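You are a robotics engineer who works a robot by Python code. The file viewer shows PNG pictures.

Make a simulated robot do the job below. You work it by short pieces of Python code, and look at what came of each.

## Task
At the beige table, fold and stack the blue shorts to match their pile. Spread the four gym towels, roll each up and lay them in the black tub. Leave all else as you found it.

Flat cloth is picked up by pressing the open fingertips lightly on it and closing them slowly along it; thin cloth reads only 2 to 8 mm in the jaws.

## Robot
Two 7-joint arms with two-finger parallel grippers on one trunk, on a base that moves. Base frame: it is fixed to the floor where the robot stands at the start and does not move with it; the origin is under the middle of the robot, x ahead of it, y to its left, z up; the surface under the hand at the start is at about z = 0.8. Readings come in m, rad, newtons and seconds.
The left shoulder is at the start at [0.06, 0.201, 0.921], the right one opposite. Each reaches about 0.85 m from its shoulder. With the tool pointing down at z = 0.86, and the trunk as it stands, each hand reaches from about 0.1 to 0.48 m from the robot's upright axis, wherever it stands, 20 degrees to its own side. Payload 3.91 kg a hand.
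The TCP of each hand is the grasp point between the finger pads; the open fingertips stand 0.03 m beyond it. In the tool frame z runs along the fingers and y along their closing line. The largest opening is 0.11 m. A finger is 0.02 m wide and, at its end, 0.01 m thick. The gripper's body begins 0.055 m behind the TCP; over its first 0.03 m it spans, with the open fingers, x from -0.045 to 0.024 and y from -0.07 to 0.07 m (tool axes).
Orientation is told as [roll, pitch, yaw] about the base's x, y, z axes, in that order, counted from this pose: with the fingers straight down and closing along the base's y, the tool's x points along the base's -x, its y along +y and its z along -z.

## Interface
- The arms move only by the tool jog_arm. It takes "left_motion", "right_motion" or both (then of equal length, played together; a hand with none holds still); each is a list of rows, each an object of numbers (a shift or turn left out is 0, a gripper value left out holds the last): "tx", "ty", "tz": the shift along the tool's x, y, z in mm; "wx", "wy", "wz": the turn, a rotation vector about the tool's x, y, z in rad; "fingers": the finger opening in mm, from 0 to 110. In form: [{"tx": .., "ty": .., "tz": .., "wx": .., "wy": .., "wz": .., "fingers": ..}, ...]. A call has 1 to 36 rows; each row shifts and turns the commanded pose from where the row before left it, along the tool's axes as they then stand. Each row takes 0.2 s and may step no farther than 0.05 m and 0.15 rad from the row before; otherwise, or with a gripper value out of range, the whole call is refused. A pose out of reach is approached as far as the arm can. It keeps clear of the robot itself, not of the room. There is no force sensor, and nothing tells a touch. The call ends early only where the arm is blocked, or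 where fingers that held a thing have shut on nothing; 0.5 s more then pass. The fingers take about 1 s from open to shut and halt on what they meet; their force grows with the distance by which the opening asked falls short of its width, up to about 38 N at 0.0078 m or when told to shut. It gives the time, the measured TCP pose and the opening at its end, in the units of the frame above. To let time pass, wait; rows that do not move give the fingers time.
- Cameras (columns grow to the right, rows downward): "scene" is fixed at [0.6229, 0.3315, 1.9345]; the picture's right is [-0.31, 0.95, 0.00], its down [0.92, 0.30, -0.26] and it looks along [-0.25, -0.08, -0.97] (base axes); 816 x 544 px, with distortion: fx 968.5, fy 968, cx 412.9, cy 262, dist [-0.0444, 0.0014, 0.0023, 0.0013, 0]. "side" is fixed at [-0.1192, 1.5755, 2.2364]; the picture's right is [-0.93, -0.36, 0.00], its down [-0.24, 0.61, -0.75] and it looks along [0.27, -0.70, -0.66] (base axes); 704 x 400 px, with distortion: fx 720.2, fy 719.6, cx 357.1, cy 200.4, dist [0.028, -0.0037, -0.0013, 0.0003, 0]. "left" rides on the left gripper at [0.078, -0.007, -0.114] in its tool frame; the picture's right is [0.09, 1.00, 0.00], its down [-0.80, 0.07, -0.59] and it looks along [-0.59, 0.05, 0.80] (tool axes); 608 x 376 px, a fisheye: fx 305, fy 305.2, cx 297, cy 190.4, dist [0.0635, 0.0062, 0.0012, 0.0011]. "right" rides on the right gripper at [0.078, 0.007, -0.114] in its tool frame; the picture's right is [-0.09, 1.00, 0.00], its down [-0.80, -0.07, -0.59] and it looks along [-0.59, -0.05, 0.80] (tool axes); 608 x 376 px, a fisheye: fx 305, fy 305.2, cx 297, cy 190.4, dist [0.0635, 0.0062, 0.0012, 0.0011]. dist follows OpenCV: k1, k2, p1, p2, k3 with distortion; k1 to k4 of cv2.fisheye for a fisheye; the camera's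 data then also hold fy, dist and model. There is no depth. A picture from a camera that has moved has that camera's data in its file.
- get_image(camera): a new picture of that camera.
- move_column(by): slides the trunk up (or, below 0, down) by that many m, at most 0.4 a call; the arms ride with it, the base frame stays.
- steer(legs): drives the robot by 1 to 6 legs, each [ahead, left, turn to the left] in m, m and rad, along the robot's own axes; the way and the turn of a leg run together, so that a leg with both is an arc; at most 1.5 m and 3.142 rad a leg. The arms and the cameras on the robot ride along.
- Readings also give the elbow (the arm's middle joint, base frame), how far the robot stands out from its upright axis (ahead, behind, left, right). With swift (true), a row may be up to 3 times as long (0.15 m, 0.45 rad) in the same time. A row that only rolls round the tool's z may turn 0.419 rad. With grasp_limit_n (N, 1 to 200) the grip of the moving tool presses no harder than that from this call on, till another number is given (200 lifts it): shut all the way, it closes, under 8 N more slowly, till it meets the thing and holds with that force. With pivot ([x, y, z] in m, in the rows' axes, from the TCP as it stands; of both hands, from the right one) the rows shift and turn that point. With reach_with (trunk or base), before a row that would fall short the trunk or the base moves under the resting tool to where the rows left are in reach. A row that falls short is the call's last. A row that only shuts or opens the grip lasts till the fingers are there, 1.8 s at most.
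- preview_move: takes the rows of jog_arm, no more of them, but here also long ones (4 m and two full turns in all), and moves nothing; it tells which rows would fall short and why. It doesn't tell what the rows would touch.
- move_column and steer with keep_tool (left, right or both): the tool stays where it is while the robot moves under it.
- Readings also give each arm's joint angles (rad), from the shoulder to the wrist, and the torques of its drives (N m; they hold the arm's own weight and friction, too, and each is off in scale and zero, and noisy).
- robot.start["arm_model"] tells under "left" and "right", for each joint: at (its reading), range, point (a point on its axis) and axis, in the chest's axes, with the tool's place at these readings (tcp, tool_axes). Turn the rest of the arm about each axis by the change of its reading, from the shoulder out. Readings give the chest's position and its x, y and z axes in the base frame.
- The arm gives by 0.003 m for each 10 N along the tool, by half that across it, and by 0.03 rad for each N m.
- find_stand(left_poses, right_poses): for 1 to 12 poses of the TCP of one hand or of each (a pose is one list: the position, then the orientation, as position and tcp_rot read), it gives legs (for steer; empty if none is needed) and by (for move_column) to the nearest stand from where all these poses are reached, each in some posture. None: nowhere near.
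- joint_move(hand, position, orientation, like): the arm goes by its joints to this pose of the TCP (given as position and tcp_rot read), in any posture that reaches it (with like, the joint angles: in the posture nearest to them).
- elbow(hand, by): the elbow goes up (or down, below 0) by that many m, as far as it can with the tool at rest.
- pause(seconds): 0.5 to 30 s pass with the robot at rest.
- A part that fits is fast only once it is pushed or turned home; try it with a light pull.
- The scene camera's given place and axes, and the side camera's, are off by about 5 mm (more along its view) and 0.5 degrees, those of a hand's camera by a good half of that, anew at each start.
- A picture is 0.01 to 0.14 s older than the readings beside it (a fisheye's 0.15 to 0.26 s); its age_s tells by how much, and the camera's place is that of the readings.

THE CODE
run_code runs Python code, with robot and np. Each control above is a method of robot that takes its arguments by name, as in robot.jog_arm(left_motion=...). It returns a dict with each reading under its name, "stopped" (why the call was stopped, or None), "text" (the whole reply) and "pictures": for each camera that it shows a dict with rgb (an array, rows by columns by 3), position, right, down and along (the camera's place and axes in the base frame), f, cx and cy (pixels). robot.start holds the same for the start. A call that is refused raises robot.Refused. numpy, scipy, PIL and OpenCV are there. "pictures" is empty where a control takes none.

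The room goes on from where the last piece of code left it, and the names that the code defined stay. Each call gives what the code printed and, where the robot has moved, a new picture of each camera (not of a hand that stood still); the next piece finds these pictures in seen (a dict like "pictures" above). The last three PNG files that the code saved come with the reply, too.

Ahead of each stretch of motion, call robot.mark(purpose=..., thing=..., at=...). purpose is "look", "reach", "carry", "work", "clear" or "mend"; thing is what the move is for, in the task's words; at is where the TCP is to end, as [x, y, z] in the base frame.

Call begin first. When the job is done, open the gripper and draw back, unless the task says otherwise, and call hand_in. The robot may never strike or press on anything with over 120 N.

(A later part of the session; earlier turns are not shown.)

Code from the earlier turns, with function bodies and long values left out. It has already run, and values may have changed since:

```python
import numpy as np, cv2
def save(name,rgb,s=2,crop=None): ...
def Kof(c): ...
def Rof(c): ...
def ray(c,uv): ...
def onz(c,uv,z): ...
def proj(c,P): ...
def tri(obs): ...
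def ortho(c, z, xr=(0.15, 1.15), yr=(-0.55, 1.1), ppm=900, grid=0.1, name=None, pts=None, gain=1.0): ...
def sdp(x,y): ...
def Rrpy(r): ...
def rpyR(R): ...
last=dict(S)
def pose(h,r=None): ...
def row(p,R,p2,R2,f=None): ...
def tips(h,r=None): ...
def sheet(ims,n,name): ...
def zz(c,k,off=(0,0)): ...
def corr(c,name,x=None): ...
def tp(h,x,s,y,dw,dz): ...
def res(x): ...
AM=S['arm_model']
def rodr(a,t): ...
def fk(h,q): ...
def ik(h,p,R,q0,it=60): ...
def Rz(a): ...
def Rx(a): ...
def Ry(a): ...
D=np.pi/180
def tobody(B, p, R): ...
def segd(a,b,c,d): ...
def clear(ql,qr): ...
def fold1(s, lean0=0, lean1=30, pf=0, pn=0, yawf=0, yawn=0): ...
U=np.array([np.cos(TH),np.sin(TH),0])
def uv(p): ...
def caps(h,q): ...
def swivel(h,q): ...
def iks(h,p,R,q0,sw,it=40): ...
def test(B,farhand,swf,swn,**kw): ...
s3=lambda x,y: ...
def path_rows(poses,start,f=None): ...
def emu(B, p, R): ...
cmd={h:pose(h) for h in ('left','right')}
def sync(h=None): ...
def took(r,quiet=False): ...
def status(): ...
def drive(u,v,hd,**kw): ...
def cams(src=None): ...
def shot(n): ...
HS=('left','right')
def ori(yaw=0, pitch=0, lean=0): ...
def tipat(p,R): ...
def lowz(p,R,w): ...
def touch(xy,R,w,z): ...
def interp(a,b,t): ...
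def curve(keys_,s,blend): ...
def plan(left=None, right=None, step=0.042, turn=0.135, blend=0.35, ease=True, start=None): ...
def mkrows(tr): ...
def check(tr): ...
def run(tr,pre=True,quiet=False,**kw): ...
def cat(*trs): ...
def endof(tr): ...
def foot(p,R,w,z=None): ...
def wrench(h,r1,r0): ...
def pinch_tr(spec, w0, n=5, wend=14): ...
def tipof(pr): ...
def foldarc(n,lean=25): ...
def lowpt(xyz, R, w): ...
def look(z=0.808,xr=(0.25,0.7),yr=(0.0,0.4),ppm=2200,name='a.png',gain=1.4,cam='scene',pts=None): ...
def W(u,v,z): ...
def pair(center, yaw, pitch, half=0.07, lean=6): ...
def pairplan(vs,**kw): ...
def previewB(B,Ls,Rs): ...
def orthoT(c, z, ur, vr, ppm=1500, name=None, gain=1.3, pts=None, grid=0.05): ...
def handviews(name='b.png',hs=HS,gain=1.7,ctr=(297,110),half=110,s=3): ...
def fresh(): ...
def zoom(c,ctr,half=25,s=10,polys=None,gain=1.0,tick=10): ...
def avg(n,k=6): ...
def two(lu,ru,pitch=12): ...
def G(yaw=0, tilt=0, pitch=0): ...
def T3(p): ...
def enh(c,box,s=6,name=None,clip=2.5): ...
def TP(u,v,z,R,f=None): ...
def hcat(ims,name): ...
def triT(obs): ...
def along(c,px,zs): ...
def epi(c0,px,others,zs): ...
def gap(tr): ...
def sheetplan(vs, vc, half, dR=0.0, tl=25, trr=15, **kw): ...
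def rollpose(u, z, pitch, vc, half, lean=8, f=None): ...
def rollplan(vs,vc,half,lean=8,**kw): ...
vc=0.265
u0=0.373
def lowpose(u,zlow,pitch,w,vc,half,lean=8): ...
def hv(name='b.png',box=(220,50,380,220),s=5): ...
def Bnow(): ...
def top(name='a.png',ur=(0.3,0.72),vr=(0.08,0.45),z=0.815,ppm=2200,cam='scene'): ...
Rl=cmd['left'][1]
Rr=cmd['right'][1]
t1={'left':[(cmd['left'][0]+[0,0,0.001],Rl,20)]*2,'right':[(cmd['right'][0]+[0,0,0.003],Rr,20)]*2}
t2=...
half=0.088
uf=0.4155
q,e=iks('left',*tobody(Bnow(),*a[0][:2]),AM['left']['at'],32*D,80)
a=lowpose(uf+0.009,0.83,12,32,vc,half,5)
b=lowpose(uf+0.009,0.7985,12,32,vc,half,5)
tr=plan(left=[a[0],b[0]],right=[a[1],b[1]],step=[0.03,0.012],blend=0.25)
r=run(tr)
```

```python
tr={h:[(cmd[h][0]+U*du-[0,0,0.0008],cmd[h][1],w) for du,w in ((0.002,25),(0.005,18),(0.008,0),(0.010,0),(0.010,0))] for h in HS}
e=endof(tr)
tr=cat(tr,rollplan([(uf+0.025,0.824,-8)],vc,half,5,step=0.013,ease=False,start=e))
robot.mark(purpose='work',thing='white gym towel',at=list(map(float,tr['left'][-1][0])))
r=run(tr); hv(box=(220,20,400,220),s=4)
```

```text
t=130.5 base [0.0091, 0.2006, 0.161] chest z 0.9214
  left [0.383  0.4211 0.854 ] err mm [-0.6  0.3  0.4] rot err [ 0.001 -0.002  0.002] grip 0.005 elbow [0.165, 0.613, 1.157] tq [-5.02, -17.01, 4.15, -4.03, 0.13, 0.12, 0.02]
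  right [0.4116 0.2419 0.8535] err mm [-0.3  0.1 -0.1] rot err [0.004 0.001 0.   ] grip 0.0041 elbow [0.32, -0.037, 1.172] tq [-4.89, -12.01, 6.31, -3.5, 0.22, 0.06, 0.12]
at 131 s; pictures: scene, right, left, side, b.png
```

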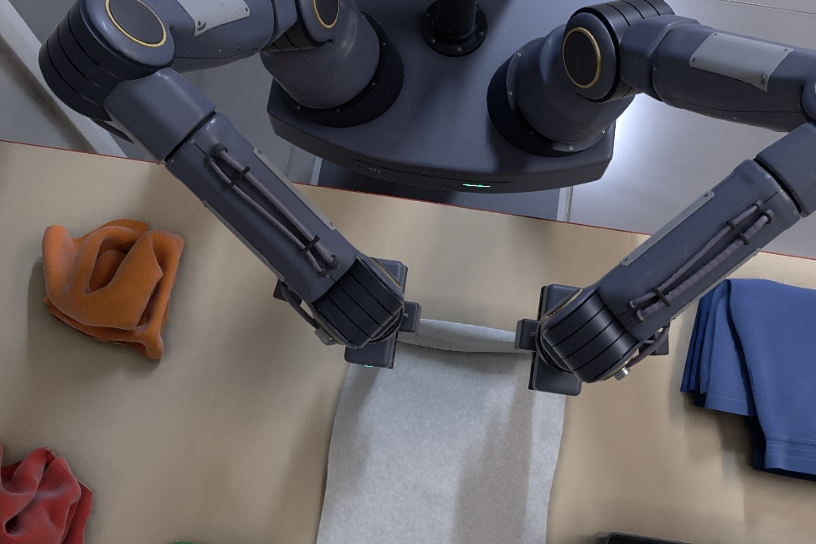

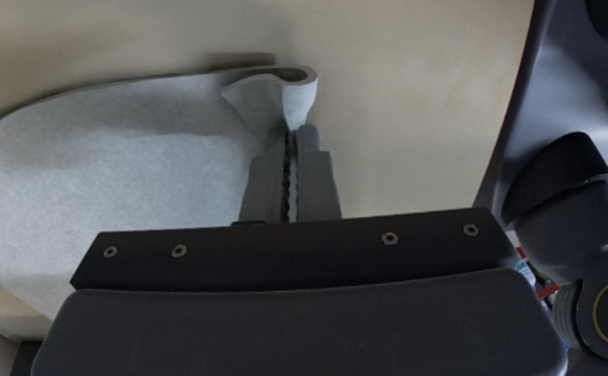

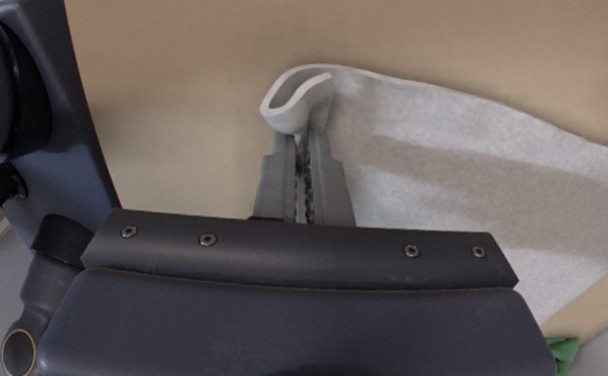

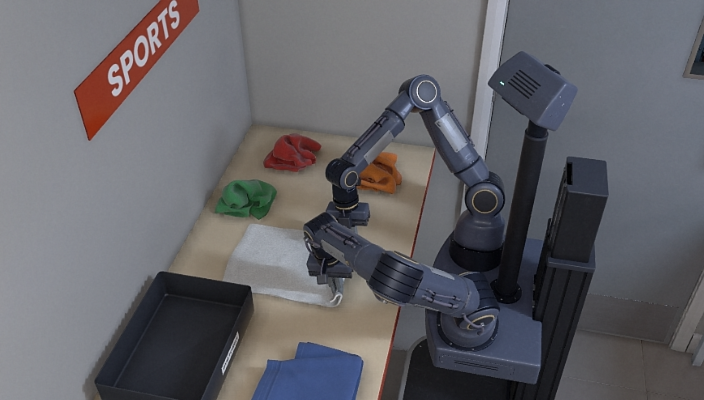

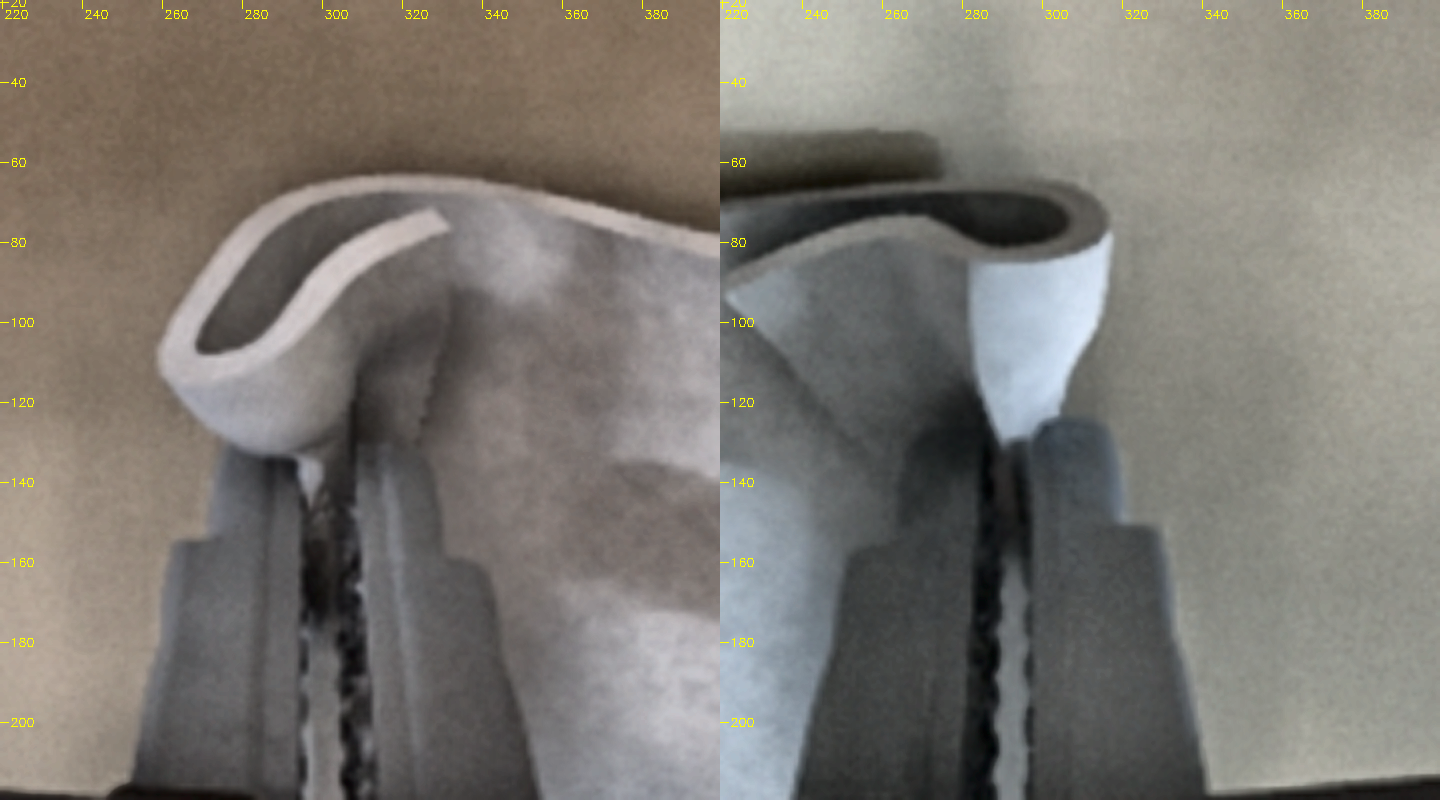

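```python
tr=rollplan([(0.455,0.829,-32),(0.464,0.822,-52)],vc,half,5,step=0.012,turn=0.135)
robot.mark(purpose='work',thing='white gym towel',at=list(map(float,tr['left'][-1][0])))
r=run(tr); hv('c.png',box=(200,10,400,200),s=4)
t1=rollplan([(0.465,0.825,-52,18)],vc,half,5); t1=cat(t1,t1)
t2=rollplan([(0.492,0.832,-50),(0.49,0.87,-25),(0.46,0.875,0,46)],vc,half,5,step=[0.014,0.03,0.03],start=endof(t1))
r=run(cat(t1,t2)); hv(box=(200,10,400,200),s=4); top();
```

```text
t=132.4 base [0.0091, 0.2006, 0.161] chest z 0.9212
  left [0.4258 0.428  0.8408] err mm [-0.1  0.5  0.4] rot err [-0.005 -0.003 -0.002] grip 0.0049 elbow [0.298, 0.56, 1.07] tq [-7.43, -24.44, 4.28, -3.21, 0.3, 0.69, 0.04]
  right [0.4544 0.2483 0.8402] err mm [ 0.1 -0.2 -0.2] rot err [0.    0.002 0.001] grip 0.0038 elbow [0.412, 0.031, 1.046] tq [-6.45, -16.98, 6.32, -2.48, 0.66, 0.92, 0.11]
t=135.3 base [0.0091, 0.2006, 0.161] chest z 0.921
  left [0.3989 0.423  0.9048] err mm [ 0.2 -0.2 -0.1] rot err [-0.     0.003  0.001] grip 0.0459 elbow [0.116, 0.498, 1.237] tq [-4.66, -11.11, 2.19, -6.13, 0.04, 0.03, 0.03]
  right [0.4276 0.2438 0.9047] err mm [ 0.5 -0.4 -0.2] rot err [0.002 0.    0.002] grip 0.0458 elbow [0.268, -0.0221, 1.212] tq [-4.7, -9.8, 5.28, -4.7, 0.22, 0.02, 0.1]
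at 135 s; pictures: scene, right, left, side, c.png, b.png, a.png
```

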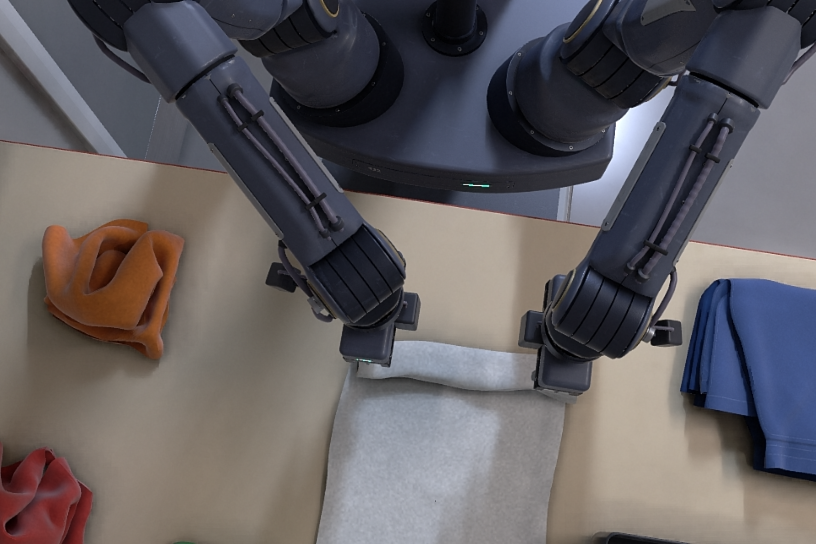

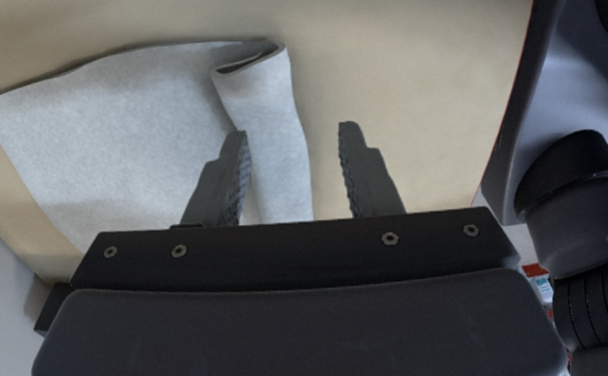

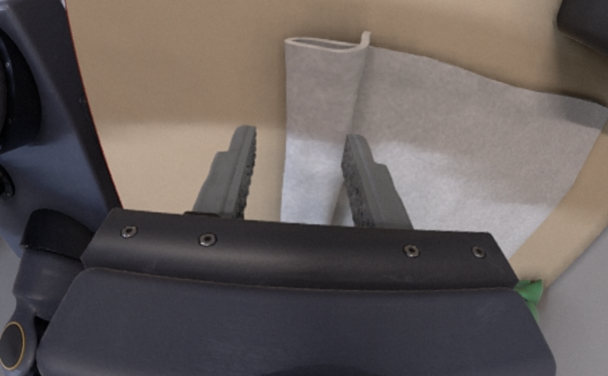

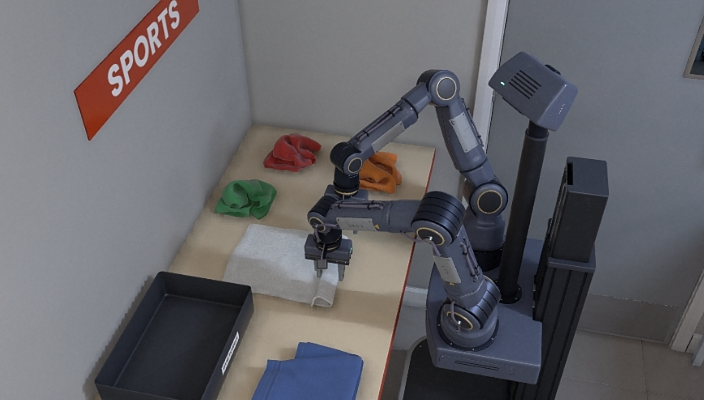

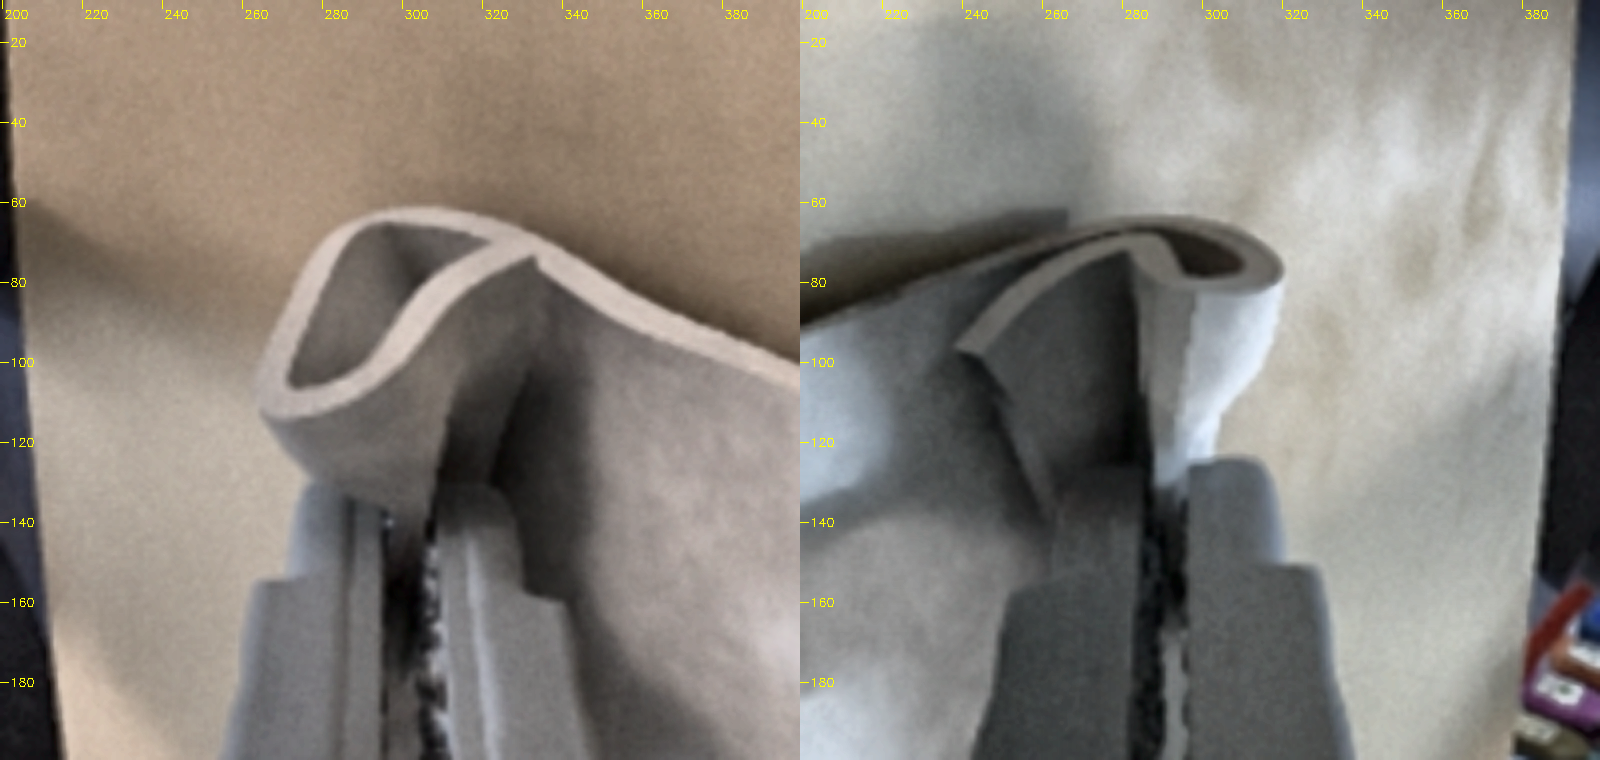

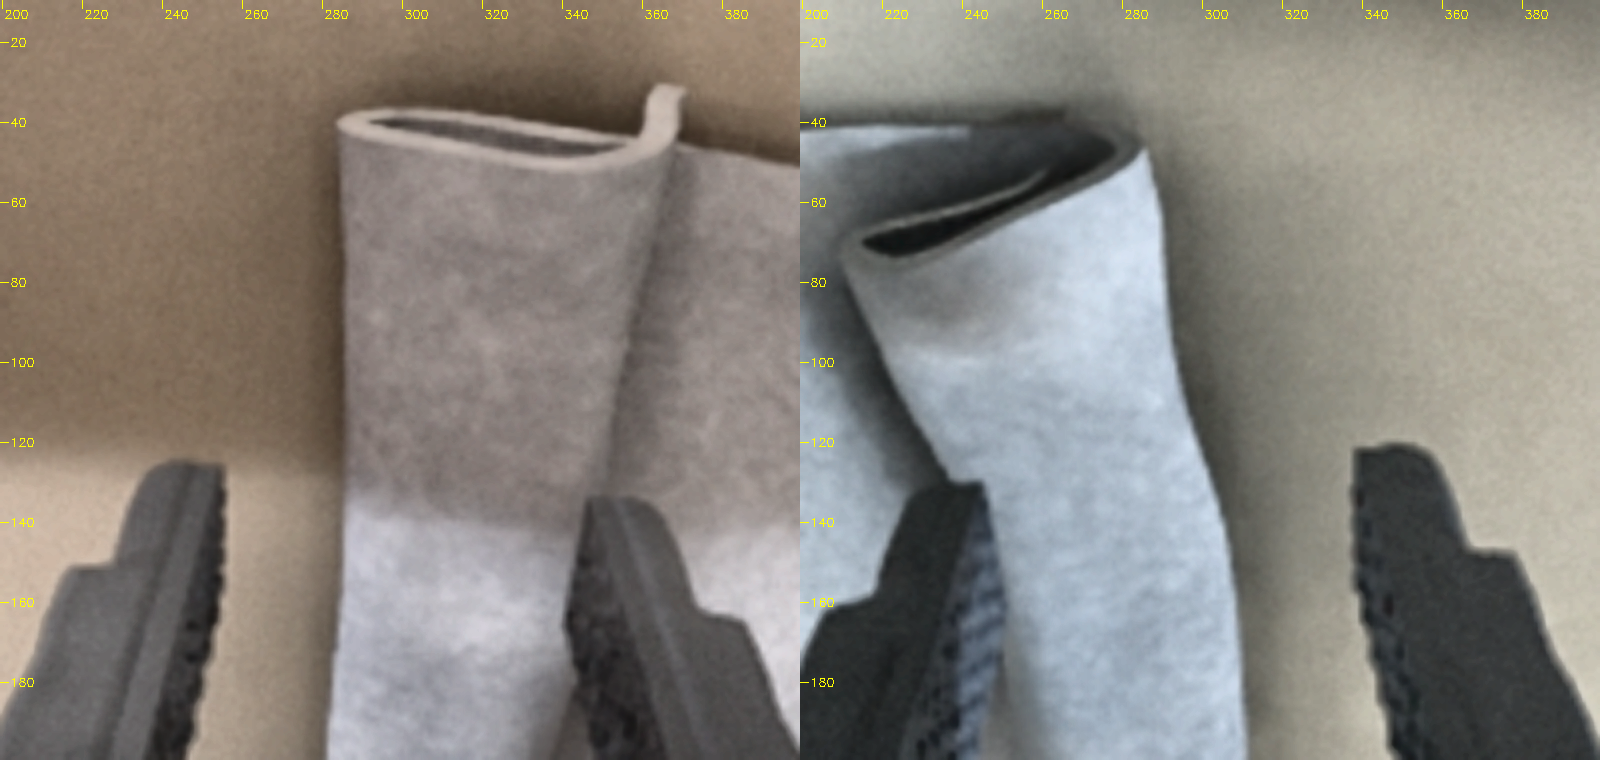

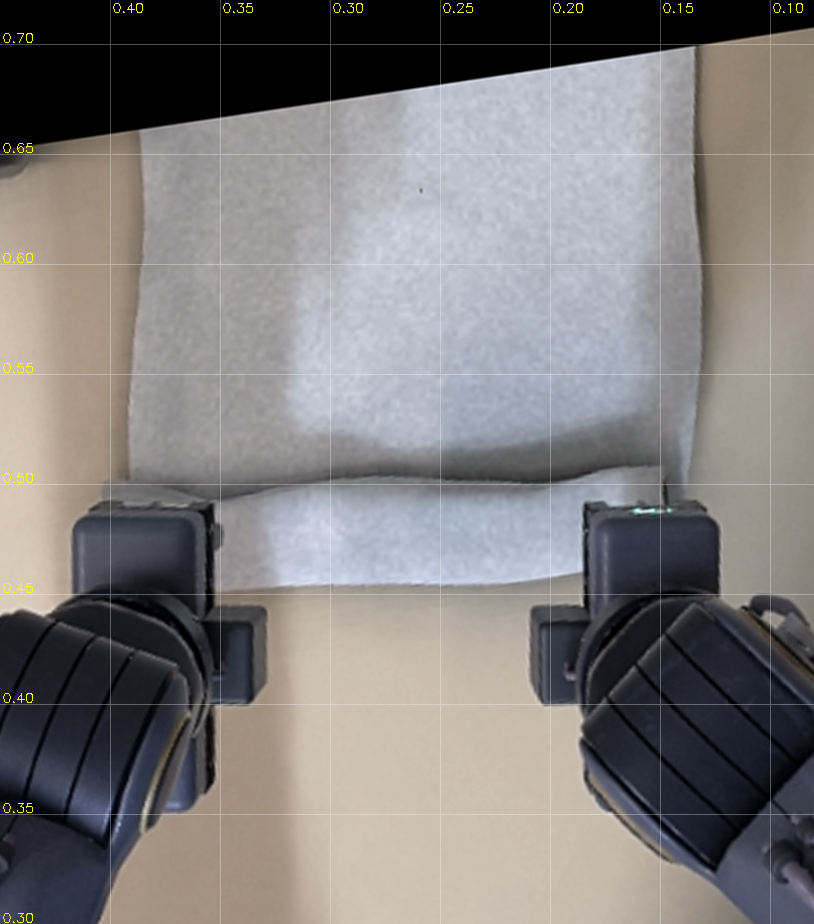

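```python
def rollpose(u,z,pitch,vc,half,lean=8,f=None):
    ul,ur=(u if np.ndim(u) else (u,u))
    return TP(ul,vc+half,z,G(-90,lean,pitch),f),TP(ur,vc-half,z,G(90,lean,pitch),f)
uf=np.array([0.450,0.459])
a=lowpose(uf+0.008,0.83,17,34,vc,half,5); b=lowpose(uf+0.008,0.7985,17,34,vc,half,5)
t0=plan(left=[a[0],b[0]],right=[a[1],b[1]],step=[0.03,0.012],blend=0.25); e=endof(t0)
t1={h:[(e[h][0]+U*du-[0,0,dz],e[h][1],w) for du,dz,w in ((0.002,0.001,27),(0.005,0.0015,20),(0.008,0.001,0),(0.010,0,0),(0.010,0,0))] for h in HS}
t2=rollplan([(uf+0.022,0.819,-15),(uf+0.026,0.826,-50)],vc,half,5,step=0.012,start=endof(t1))
robot.mark(purpose='work',thing='white gym towel',at=list(map(float,t2['left'][-1][0])))
r=run(cat(t0,t1,t2)); hv(box=(200,10,400,200),s=4); top();
```

```text
t=140.1 base [0.009, 0.2006, 0.161] chest z 0.9208
  left [0.4371 0.4294 0.8455] err mm [-0.   0.1  0.3] rot err [-0.002  0.001 -0.   ] grip 0.0039 elbow [0.305, 0.48, 1.112] tq [-7.68, -23.04, 1.75, -5.2, 0.29, 0.9, 0.1]
  right [0.4747 0.2516 0.8453] err mm [ 0.3 -0.1  0.1] rot err [ 0.002 -0.005 -0.001] grip 0.0064 elbow [0.403, 0.057, 1.059] tq [-7.06, -16.37, 5.02, -3.54, 0.66, 0.81, 0.07]
at 140 s; pictures: scene, right, left, side, b.png, a.png
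```

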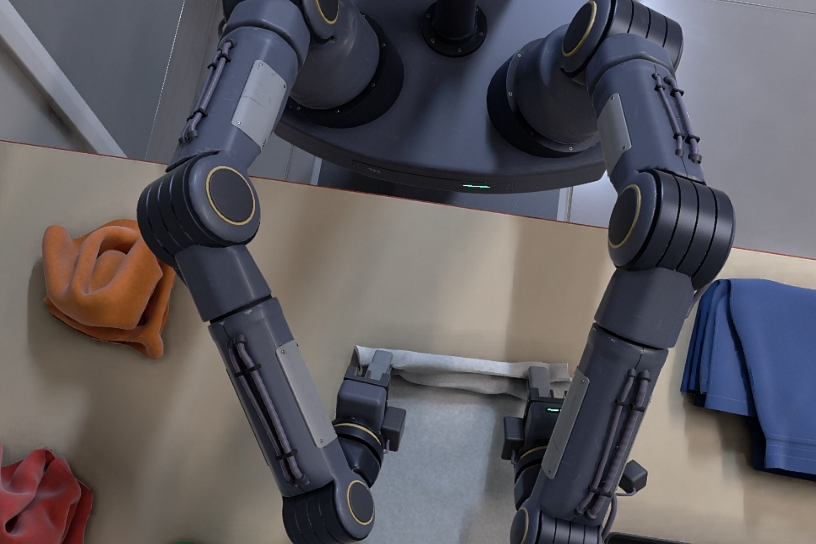

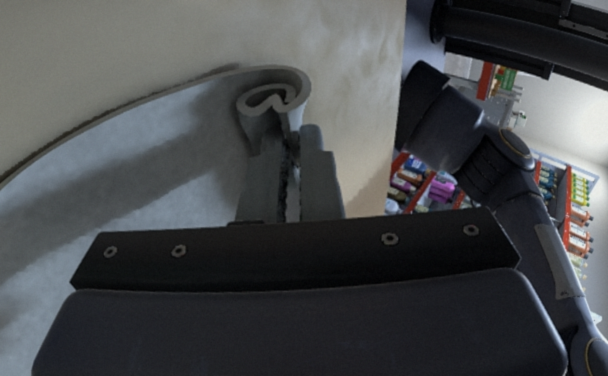

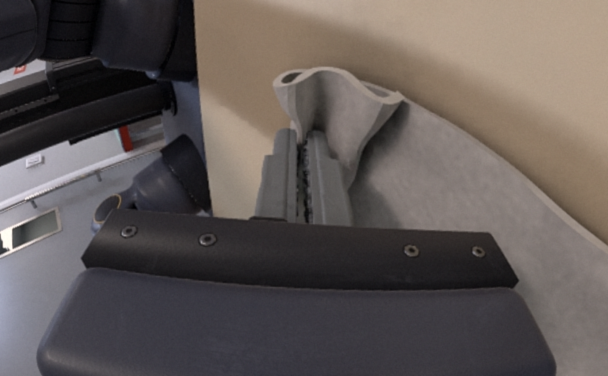

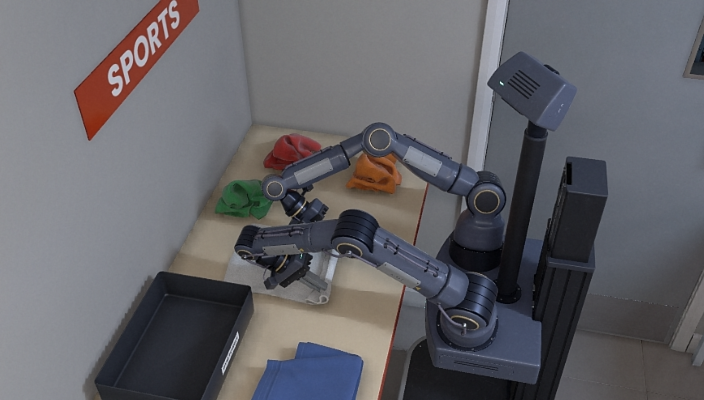

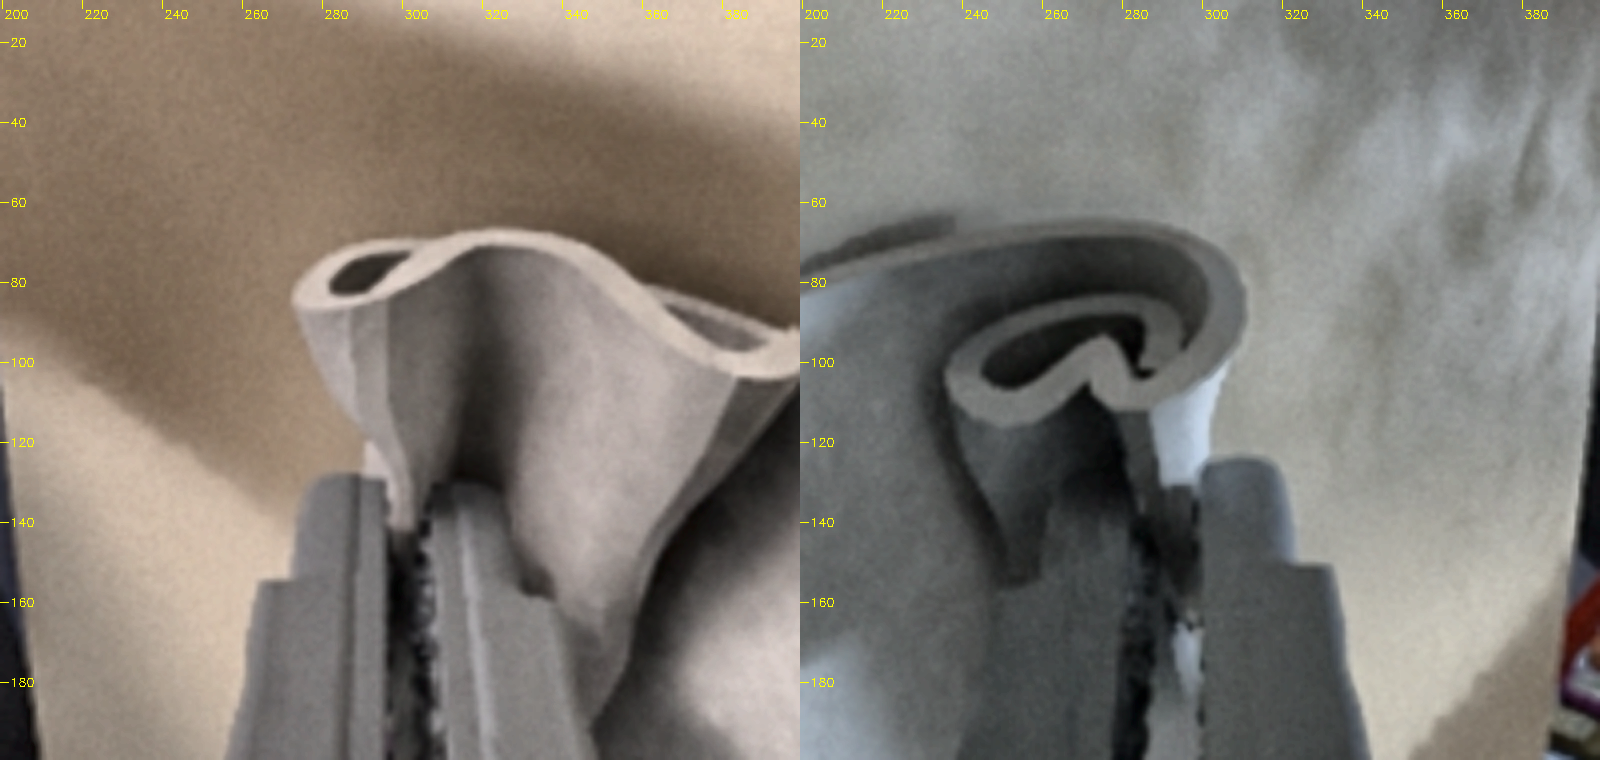

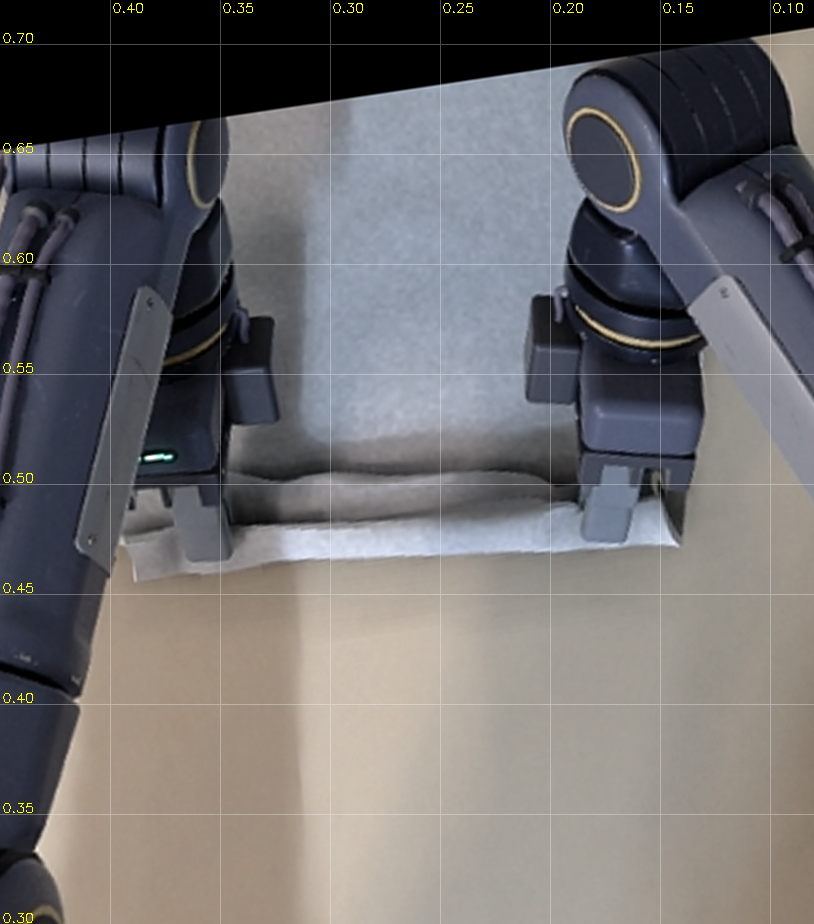

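```python
uu=np.array([0.502,0.505])
tr=rollplan([(uu-0.012,0.832,-50),(uu,0.829,-50)],vc,half,5,step=0.01,turn=0.135,ease=False)
robot.mark(purpose='work',thing='white gym towel',at=list(map(float,tr['left'][-1][0])))
print(check(tr))
r=run(tr); hv('c.png',box=(200,10,400,200),s=4)
t1=rollplan([(uu+0.001,0.831,-50,20)],vc,half,5); t1=cat(t1,t1)
t2=rollplan([(uu+0.022,0.843,-42),(uu+0.02,0.875,-20),(uu,0.88,0,60)],vc,half,5,step=[0.014,0.03,0.03],start=endof(t1))
r=run(cat(t1,t2)); hv(box=(200,10,400,200),s=4); top();
```

```text
left hand would fall short: row 2, 3 (row 2: joint 6 at its end (1 is at the shoulder); short by 0.005 m and 0.0 rad; the last pose is in reach with the trunk moved by 0.05 m; with reach_with the robot looks for a place from which the rows are in reach)
right hand would fall short: row 2, 3 (row 2: joint 6 at its end (1 is at the shoulder); short by 0.006 m and 0.017 rad; the last pose is in reach with the trunk moved by 0.05 m; with reach_with the robot looks for a place from which the rows are in reach)
NOT RUN: left hand would fall short: row 2, 3 (row 2: joint 6 at its end (1 is at the shoulder); short by 0.005 m and 0.0 rad; the last pose is in reach with the trunk moved by 0.05 m; with reach_with the robot looks for a place from which the rows are in reach)
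right hand would fall short: row 2, 3 (row 2: joint 6 at its end (1 is at the shoulder); short by 0.006 m and 0.017 rad; the last pose is in reach with the trunk moved by 0.05 m; with reach_with the robot looks for a place from which the rows are in reach)
Traceback (most recent call last):
  File "code65", line 6, in <module>
    r=run(tr); hv('c.png',box=(200,10,400,200),s=4)
  File "code13", line 58, in run
    if 'every row is in reach' not in t: print('NOT RUN:',t); raise RuntimeError('preview')
                                                              ^^^^^^^^^^^^^^^^^^^^^^^^^^^^^
RuntimeError: preview
at 140 s; pictures: scene, side
```

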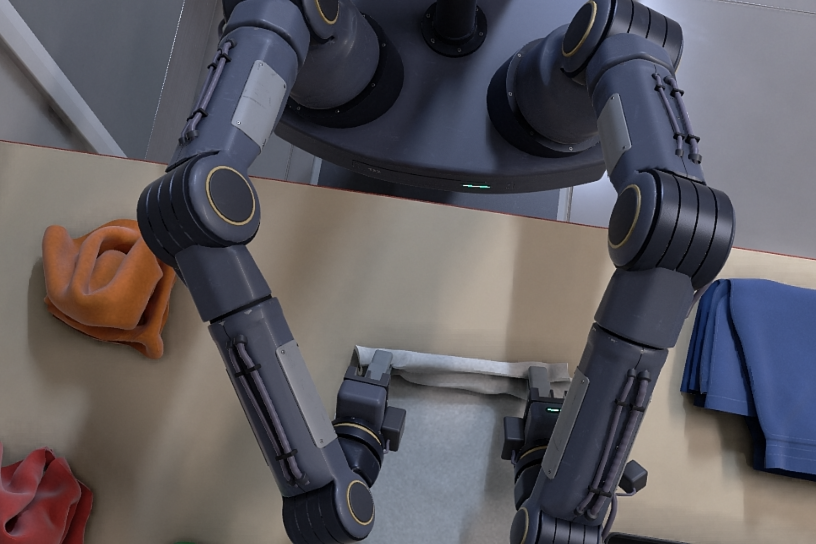

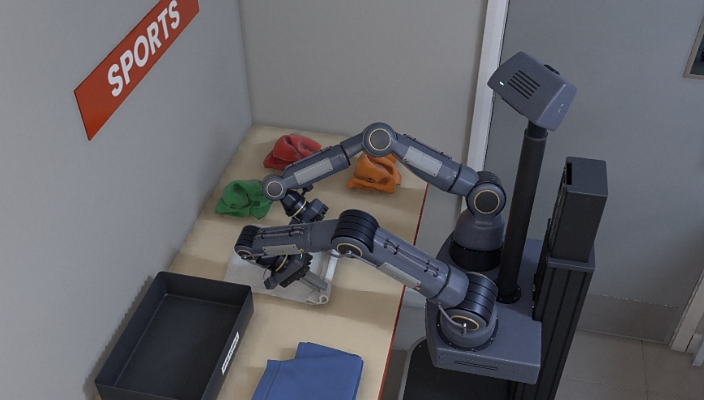

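```python
tr=rollplan([(uu-0.012,0.832,-46),(uu,0.829,-42)],vc,half,5,step=0.01,turn=0.135,ease=False)
robot.mark(purpose='work',thing='white gym towel',at=list(map(float,tr['left'][-1][0])))
r=run(tr); hv('c.png',box=(200,10,400,200),s=4)
t1=rollplan([(uu+0.001,0.831,-42,20)],vc,half,5); t1=cat(t1,t1)
t2=rollplan([(uu+0.022,0.843,-34),(uu+0.02,0.875,-15),(uu,0.88,0,60)],vc,half,5,step=[0.014,0.03,0.03],start=endof(t1))
r=run(cat(t1,t2)); hv(box=(200,10,400,200),s=4); top();
```

```text
t=141.4 base [0.0091, 0.2006, 0.161] chest z 0.9208
  left [0.4599 0.4325 0.8508] err mm [-0.  -0.4 -0.4] rot err [-0.001  0.005  0.001] grip 0.0038 elbow [0.3, 0.479, 1.119] tq [-9.13, -24.37, 1.4, -5.08, 0.16, 0.49, 0.05]
  right [0.4915 0.2543 0.8509] err mm [ 0.2 -0.1 -0.3] rot err [-0.001  0.005 -0.   ] grip 0.0064 elbow [0.398, 0.057, 1.071] tq [-6.96, -16.47, 4.86, -3.92, 0.65, 0.73, 0.08]
t=143.8 base [0.0091, 0.2006, 0.161] chest z 0.9207
  left [0.4398 0.4302 0.91  ] err mm [-0.4  0.4  0.1] rot err [-0.005  0.003 -0.002] grip 0.0598 elbow [0.148, 0.497, 1.227] tq [-4.75, -13.43, 2.47, -6.17, 0.22, 0.1, 0.0]
  right [0.4712 0.2511 0.9099] err mm [-0.3 -0.1  0. ] rot err [ 0.002 -0.002 -0.   ] grip 0.0601 elbow [0.291, -0.008, 1.198] tq [-4.52, -11.94, 5.45, -4.55, 0.21, -0.12, 0.03]
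at 144 s; pictures: scene, right, left, side, c.png, b.png, a.png
```

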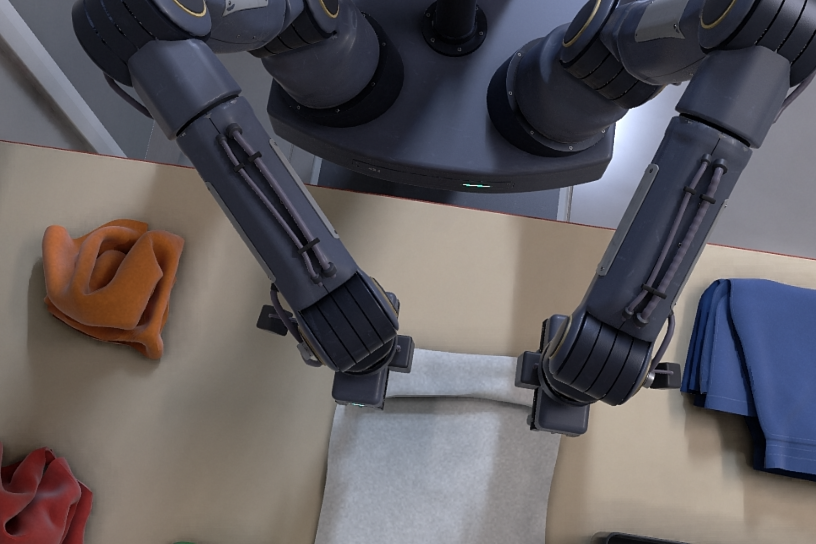

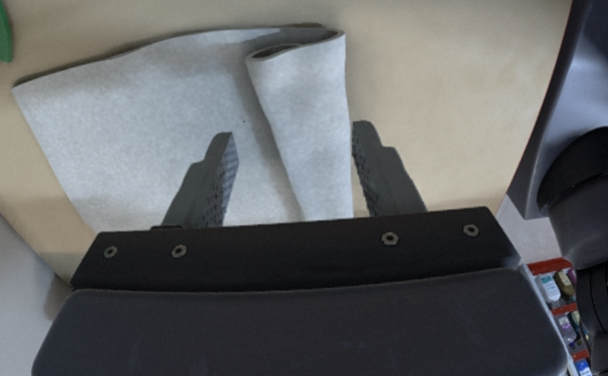

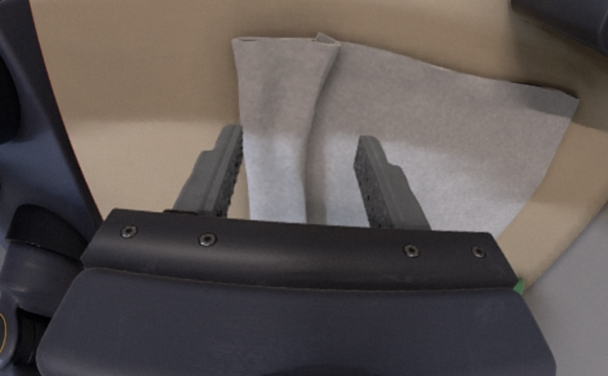

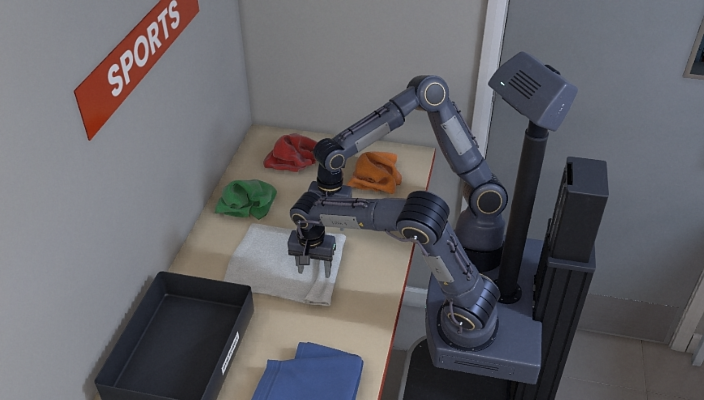

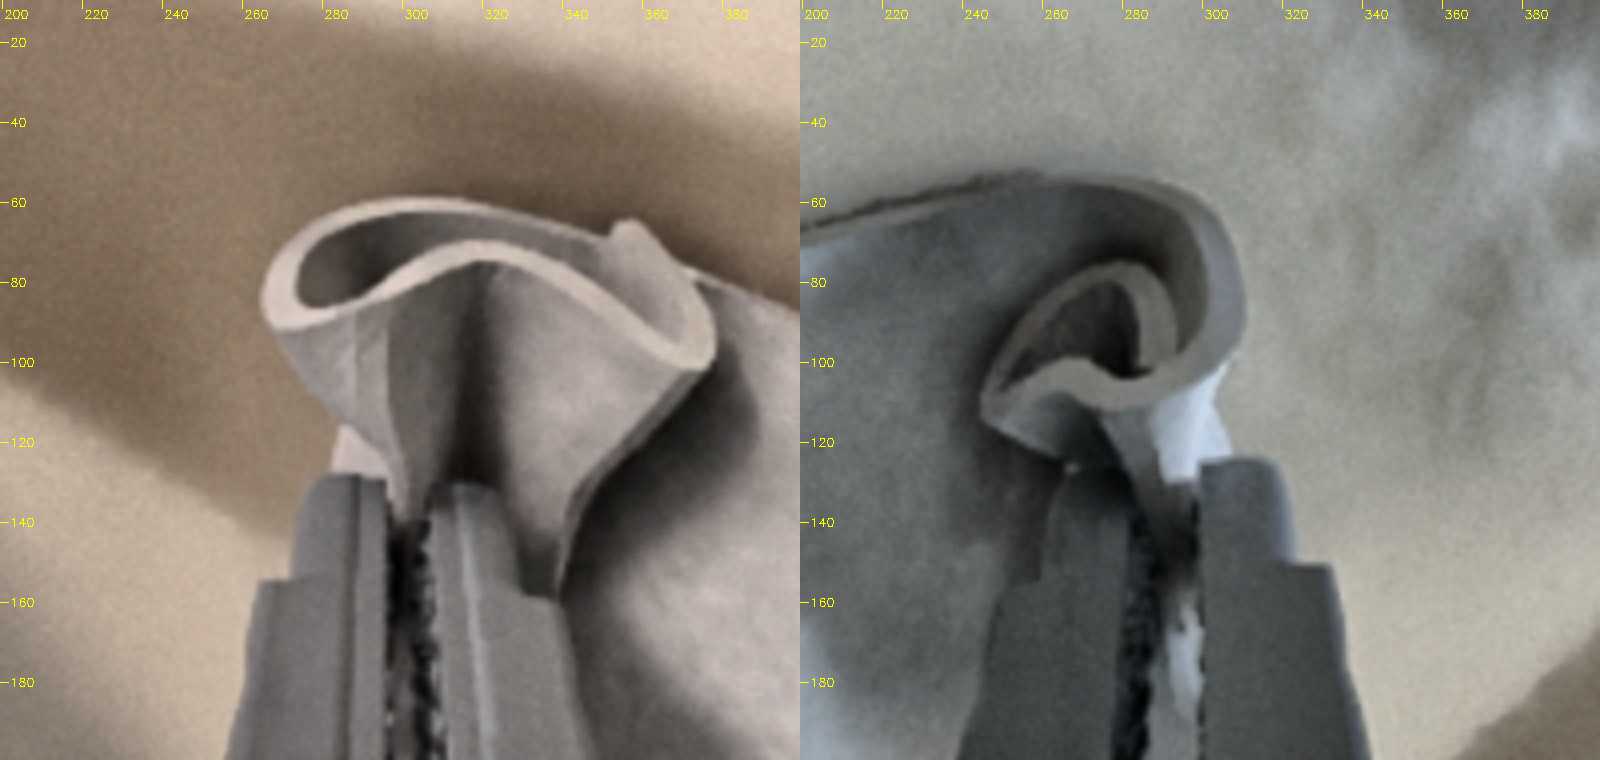

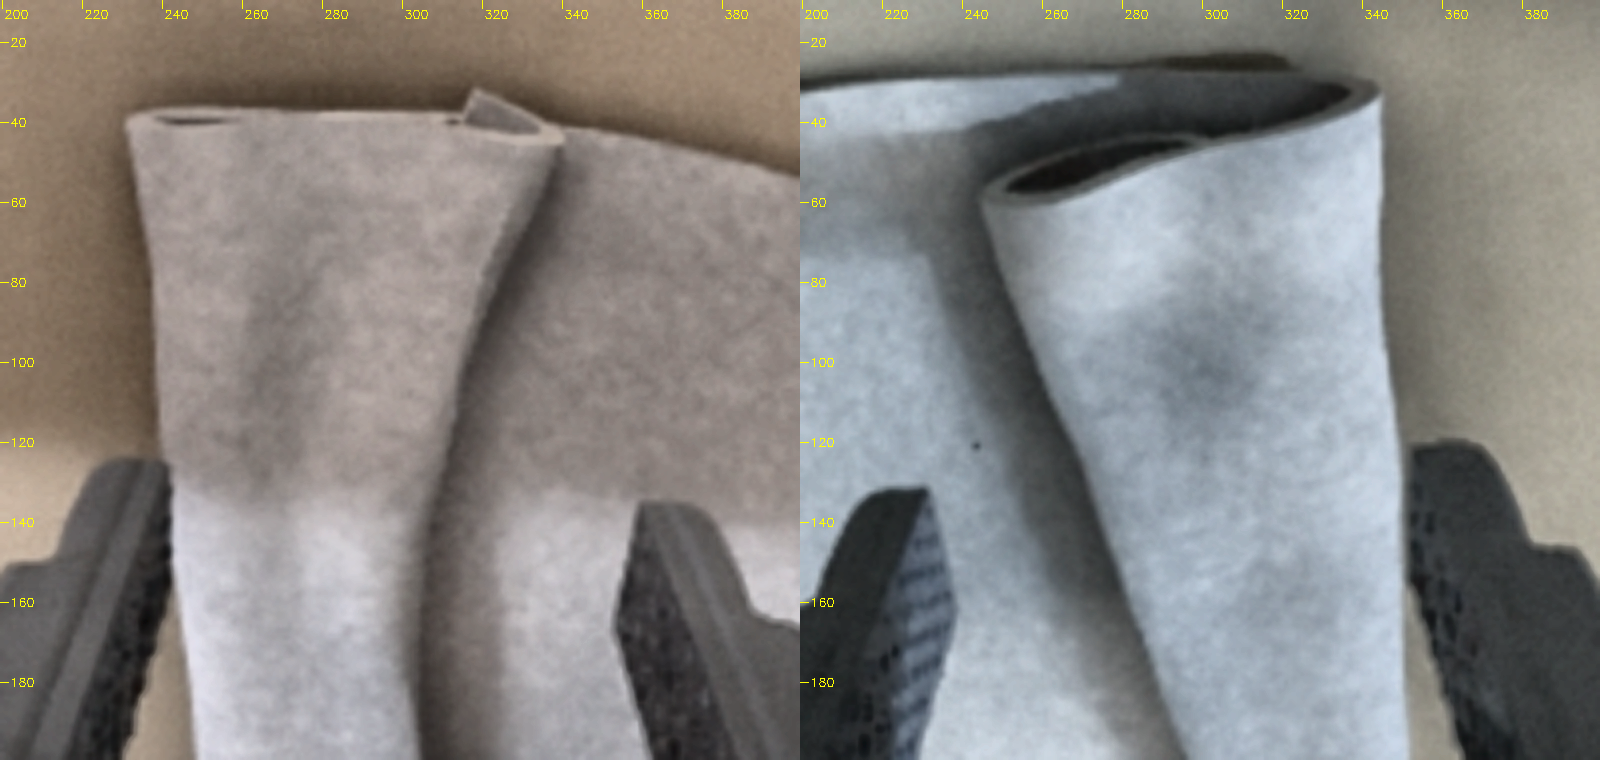

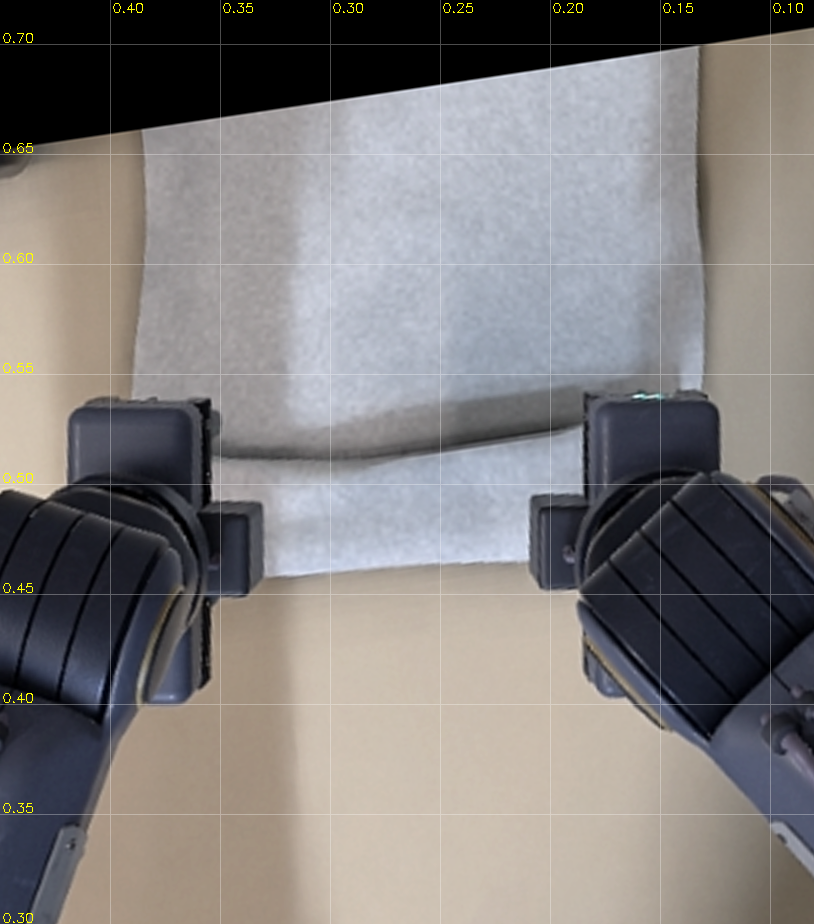

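```python
def hmap(name='b.png',ur=(0.38,0.6),z=0.812,ppm=3000,gain=1.2):
    a=orthoT(shot('left'),z,ur,(vc-0.02,vc+0.17),ppm,gain=gain,grid=0.02); b=orthoT(shot('right'),z,ur,(vc-0.17,vc+0.02),ppm,gain=gain*1.15,grid=0.02)
    hcat([a,b],name)
hmap(); enh(shot('side'),(280,215,360,315),9,'a.png');
```

```text
at 144 s; pictures: b.png, a.png
```

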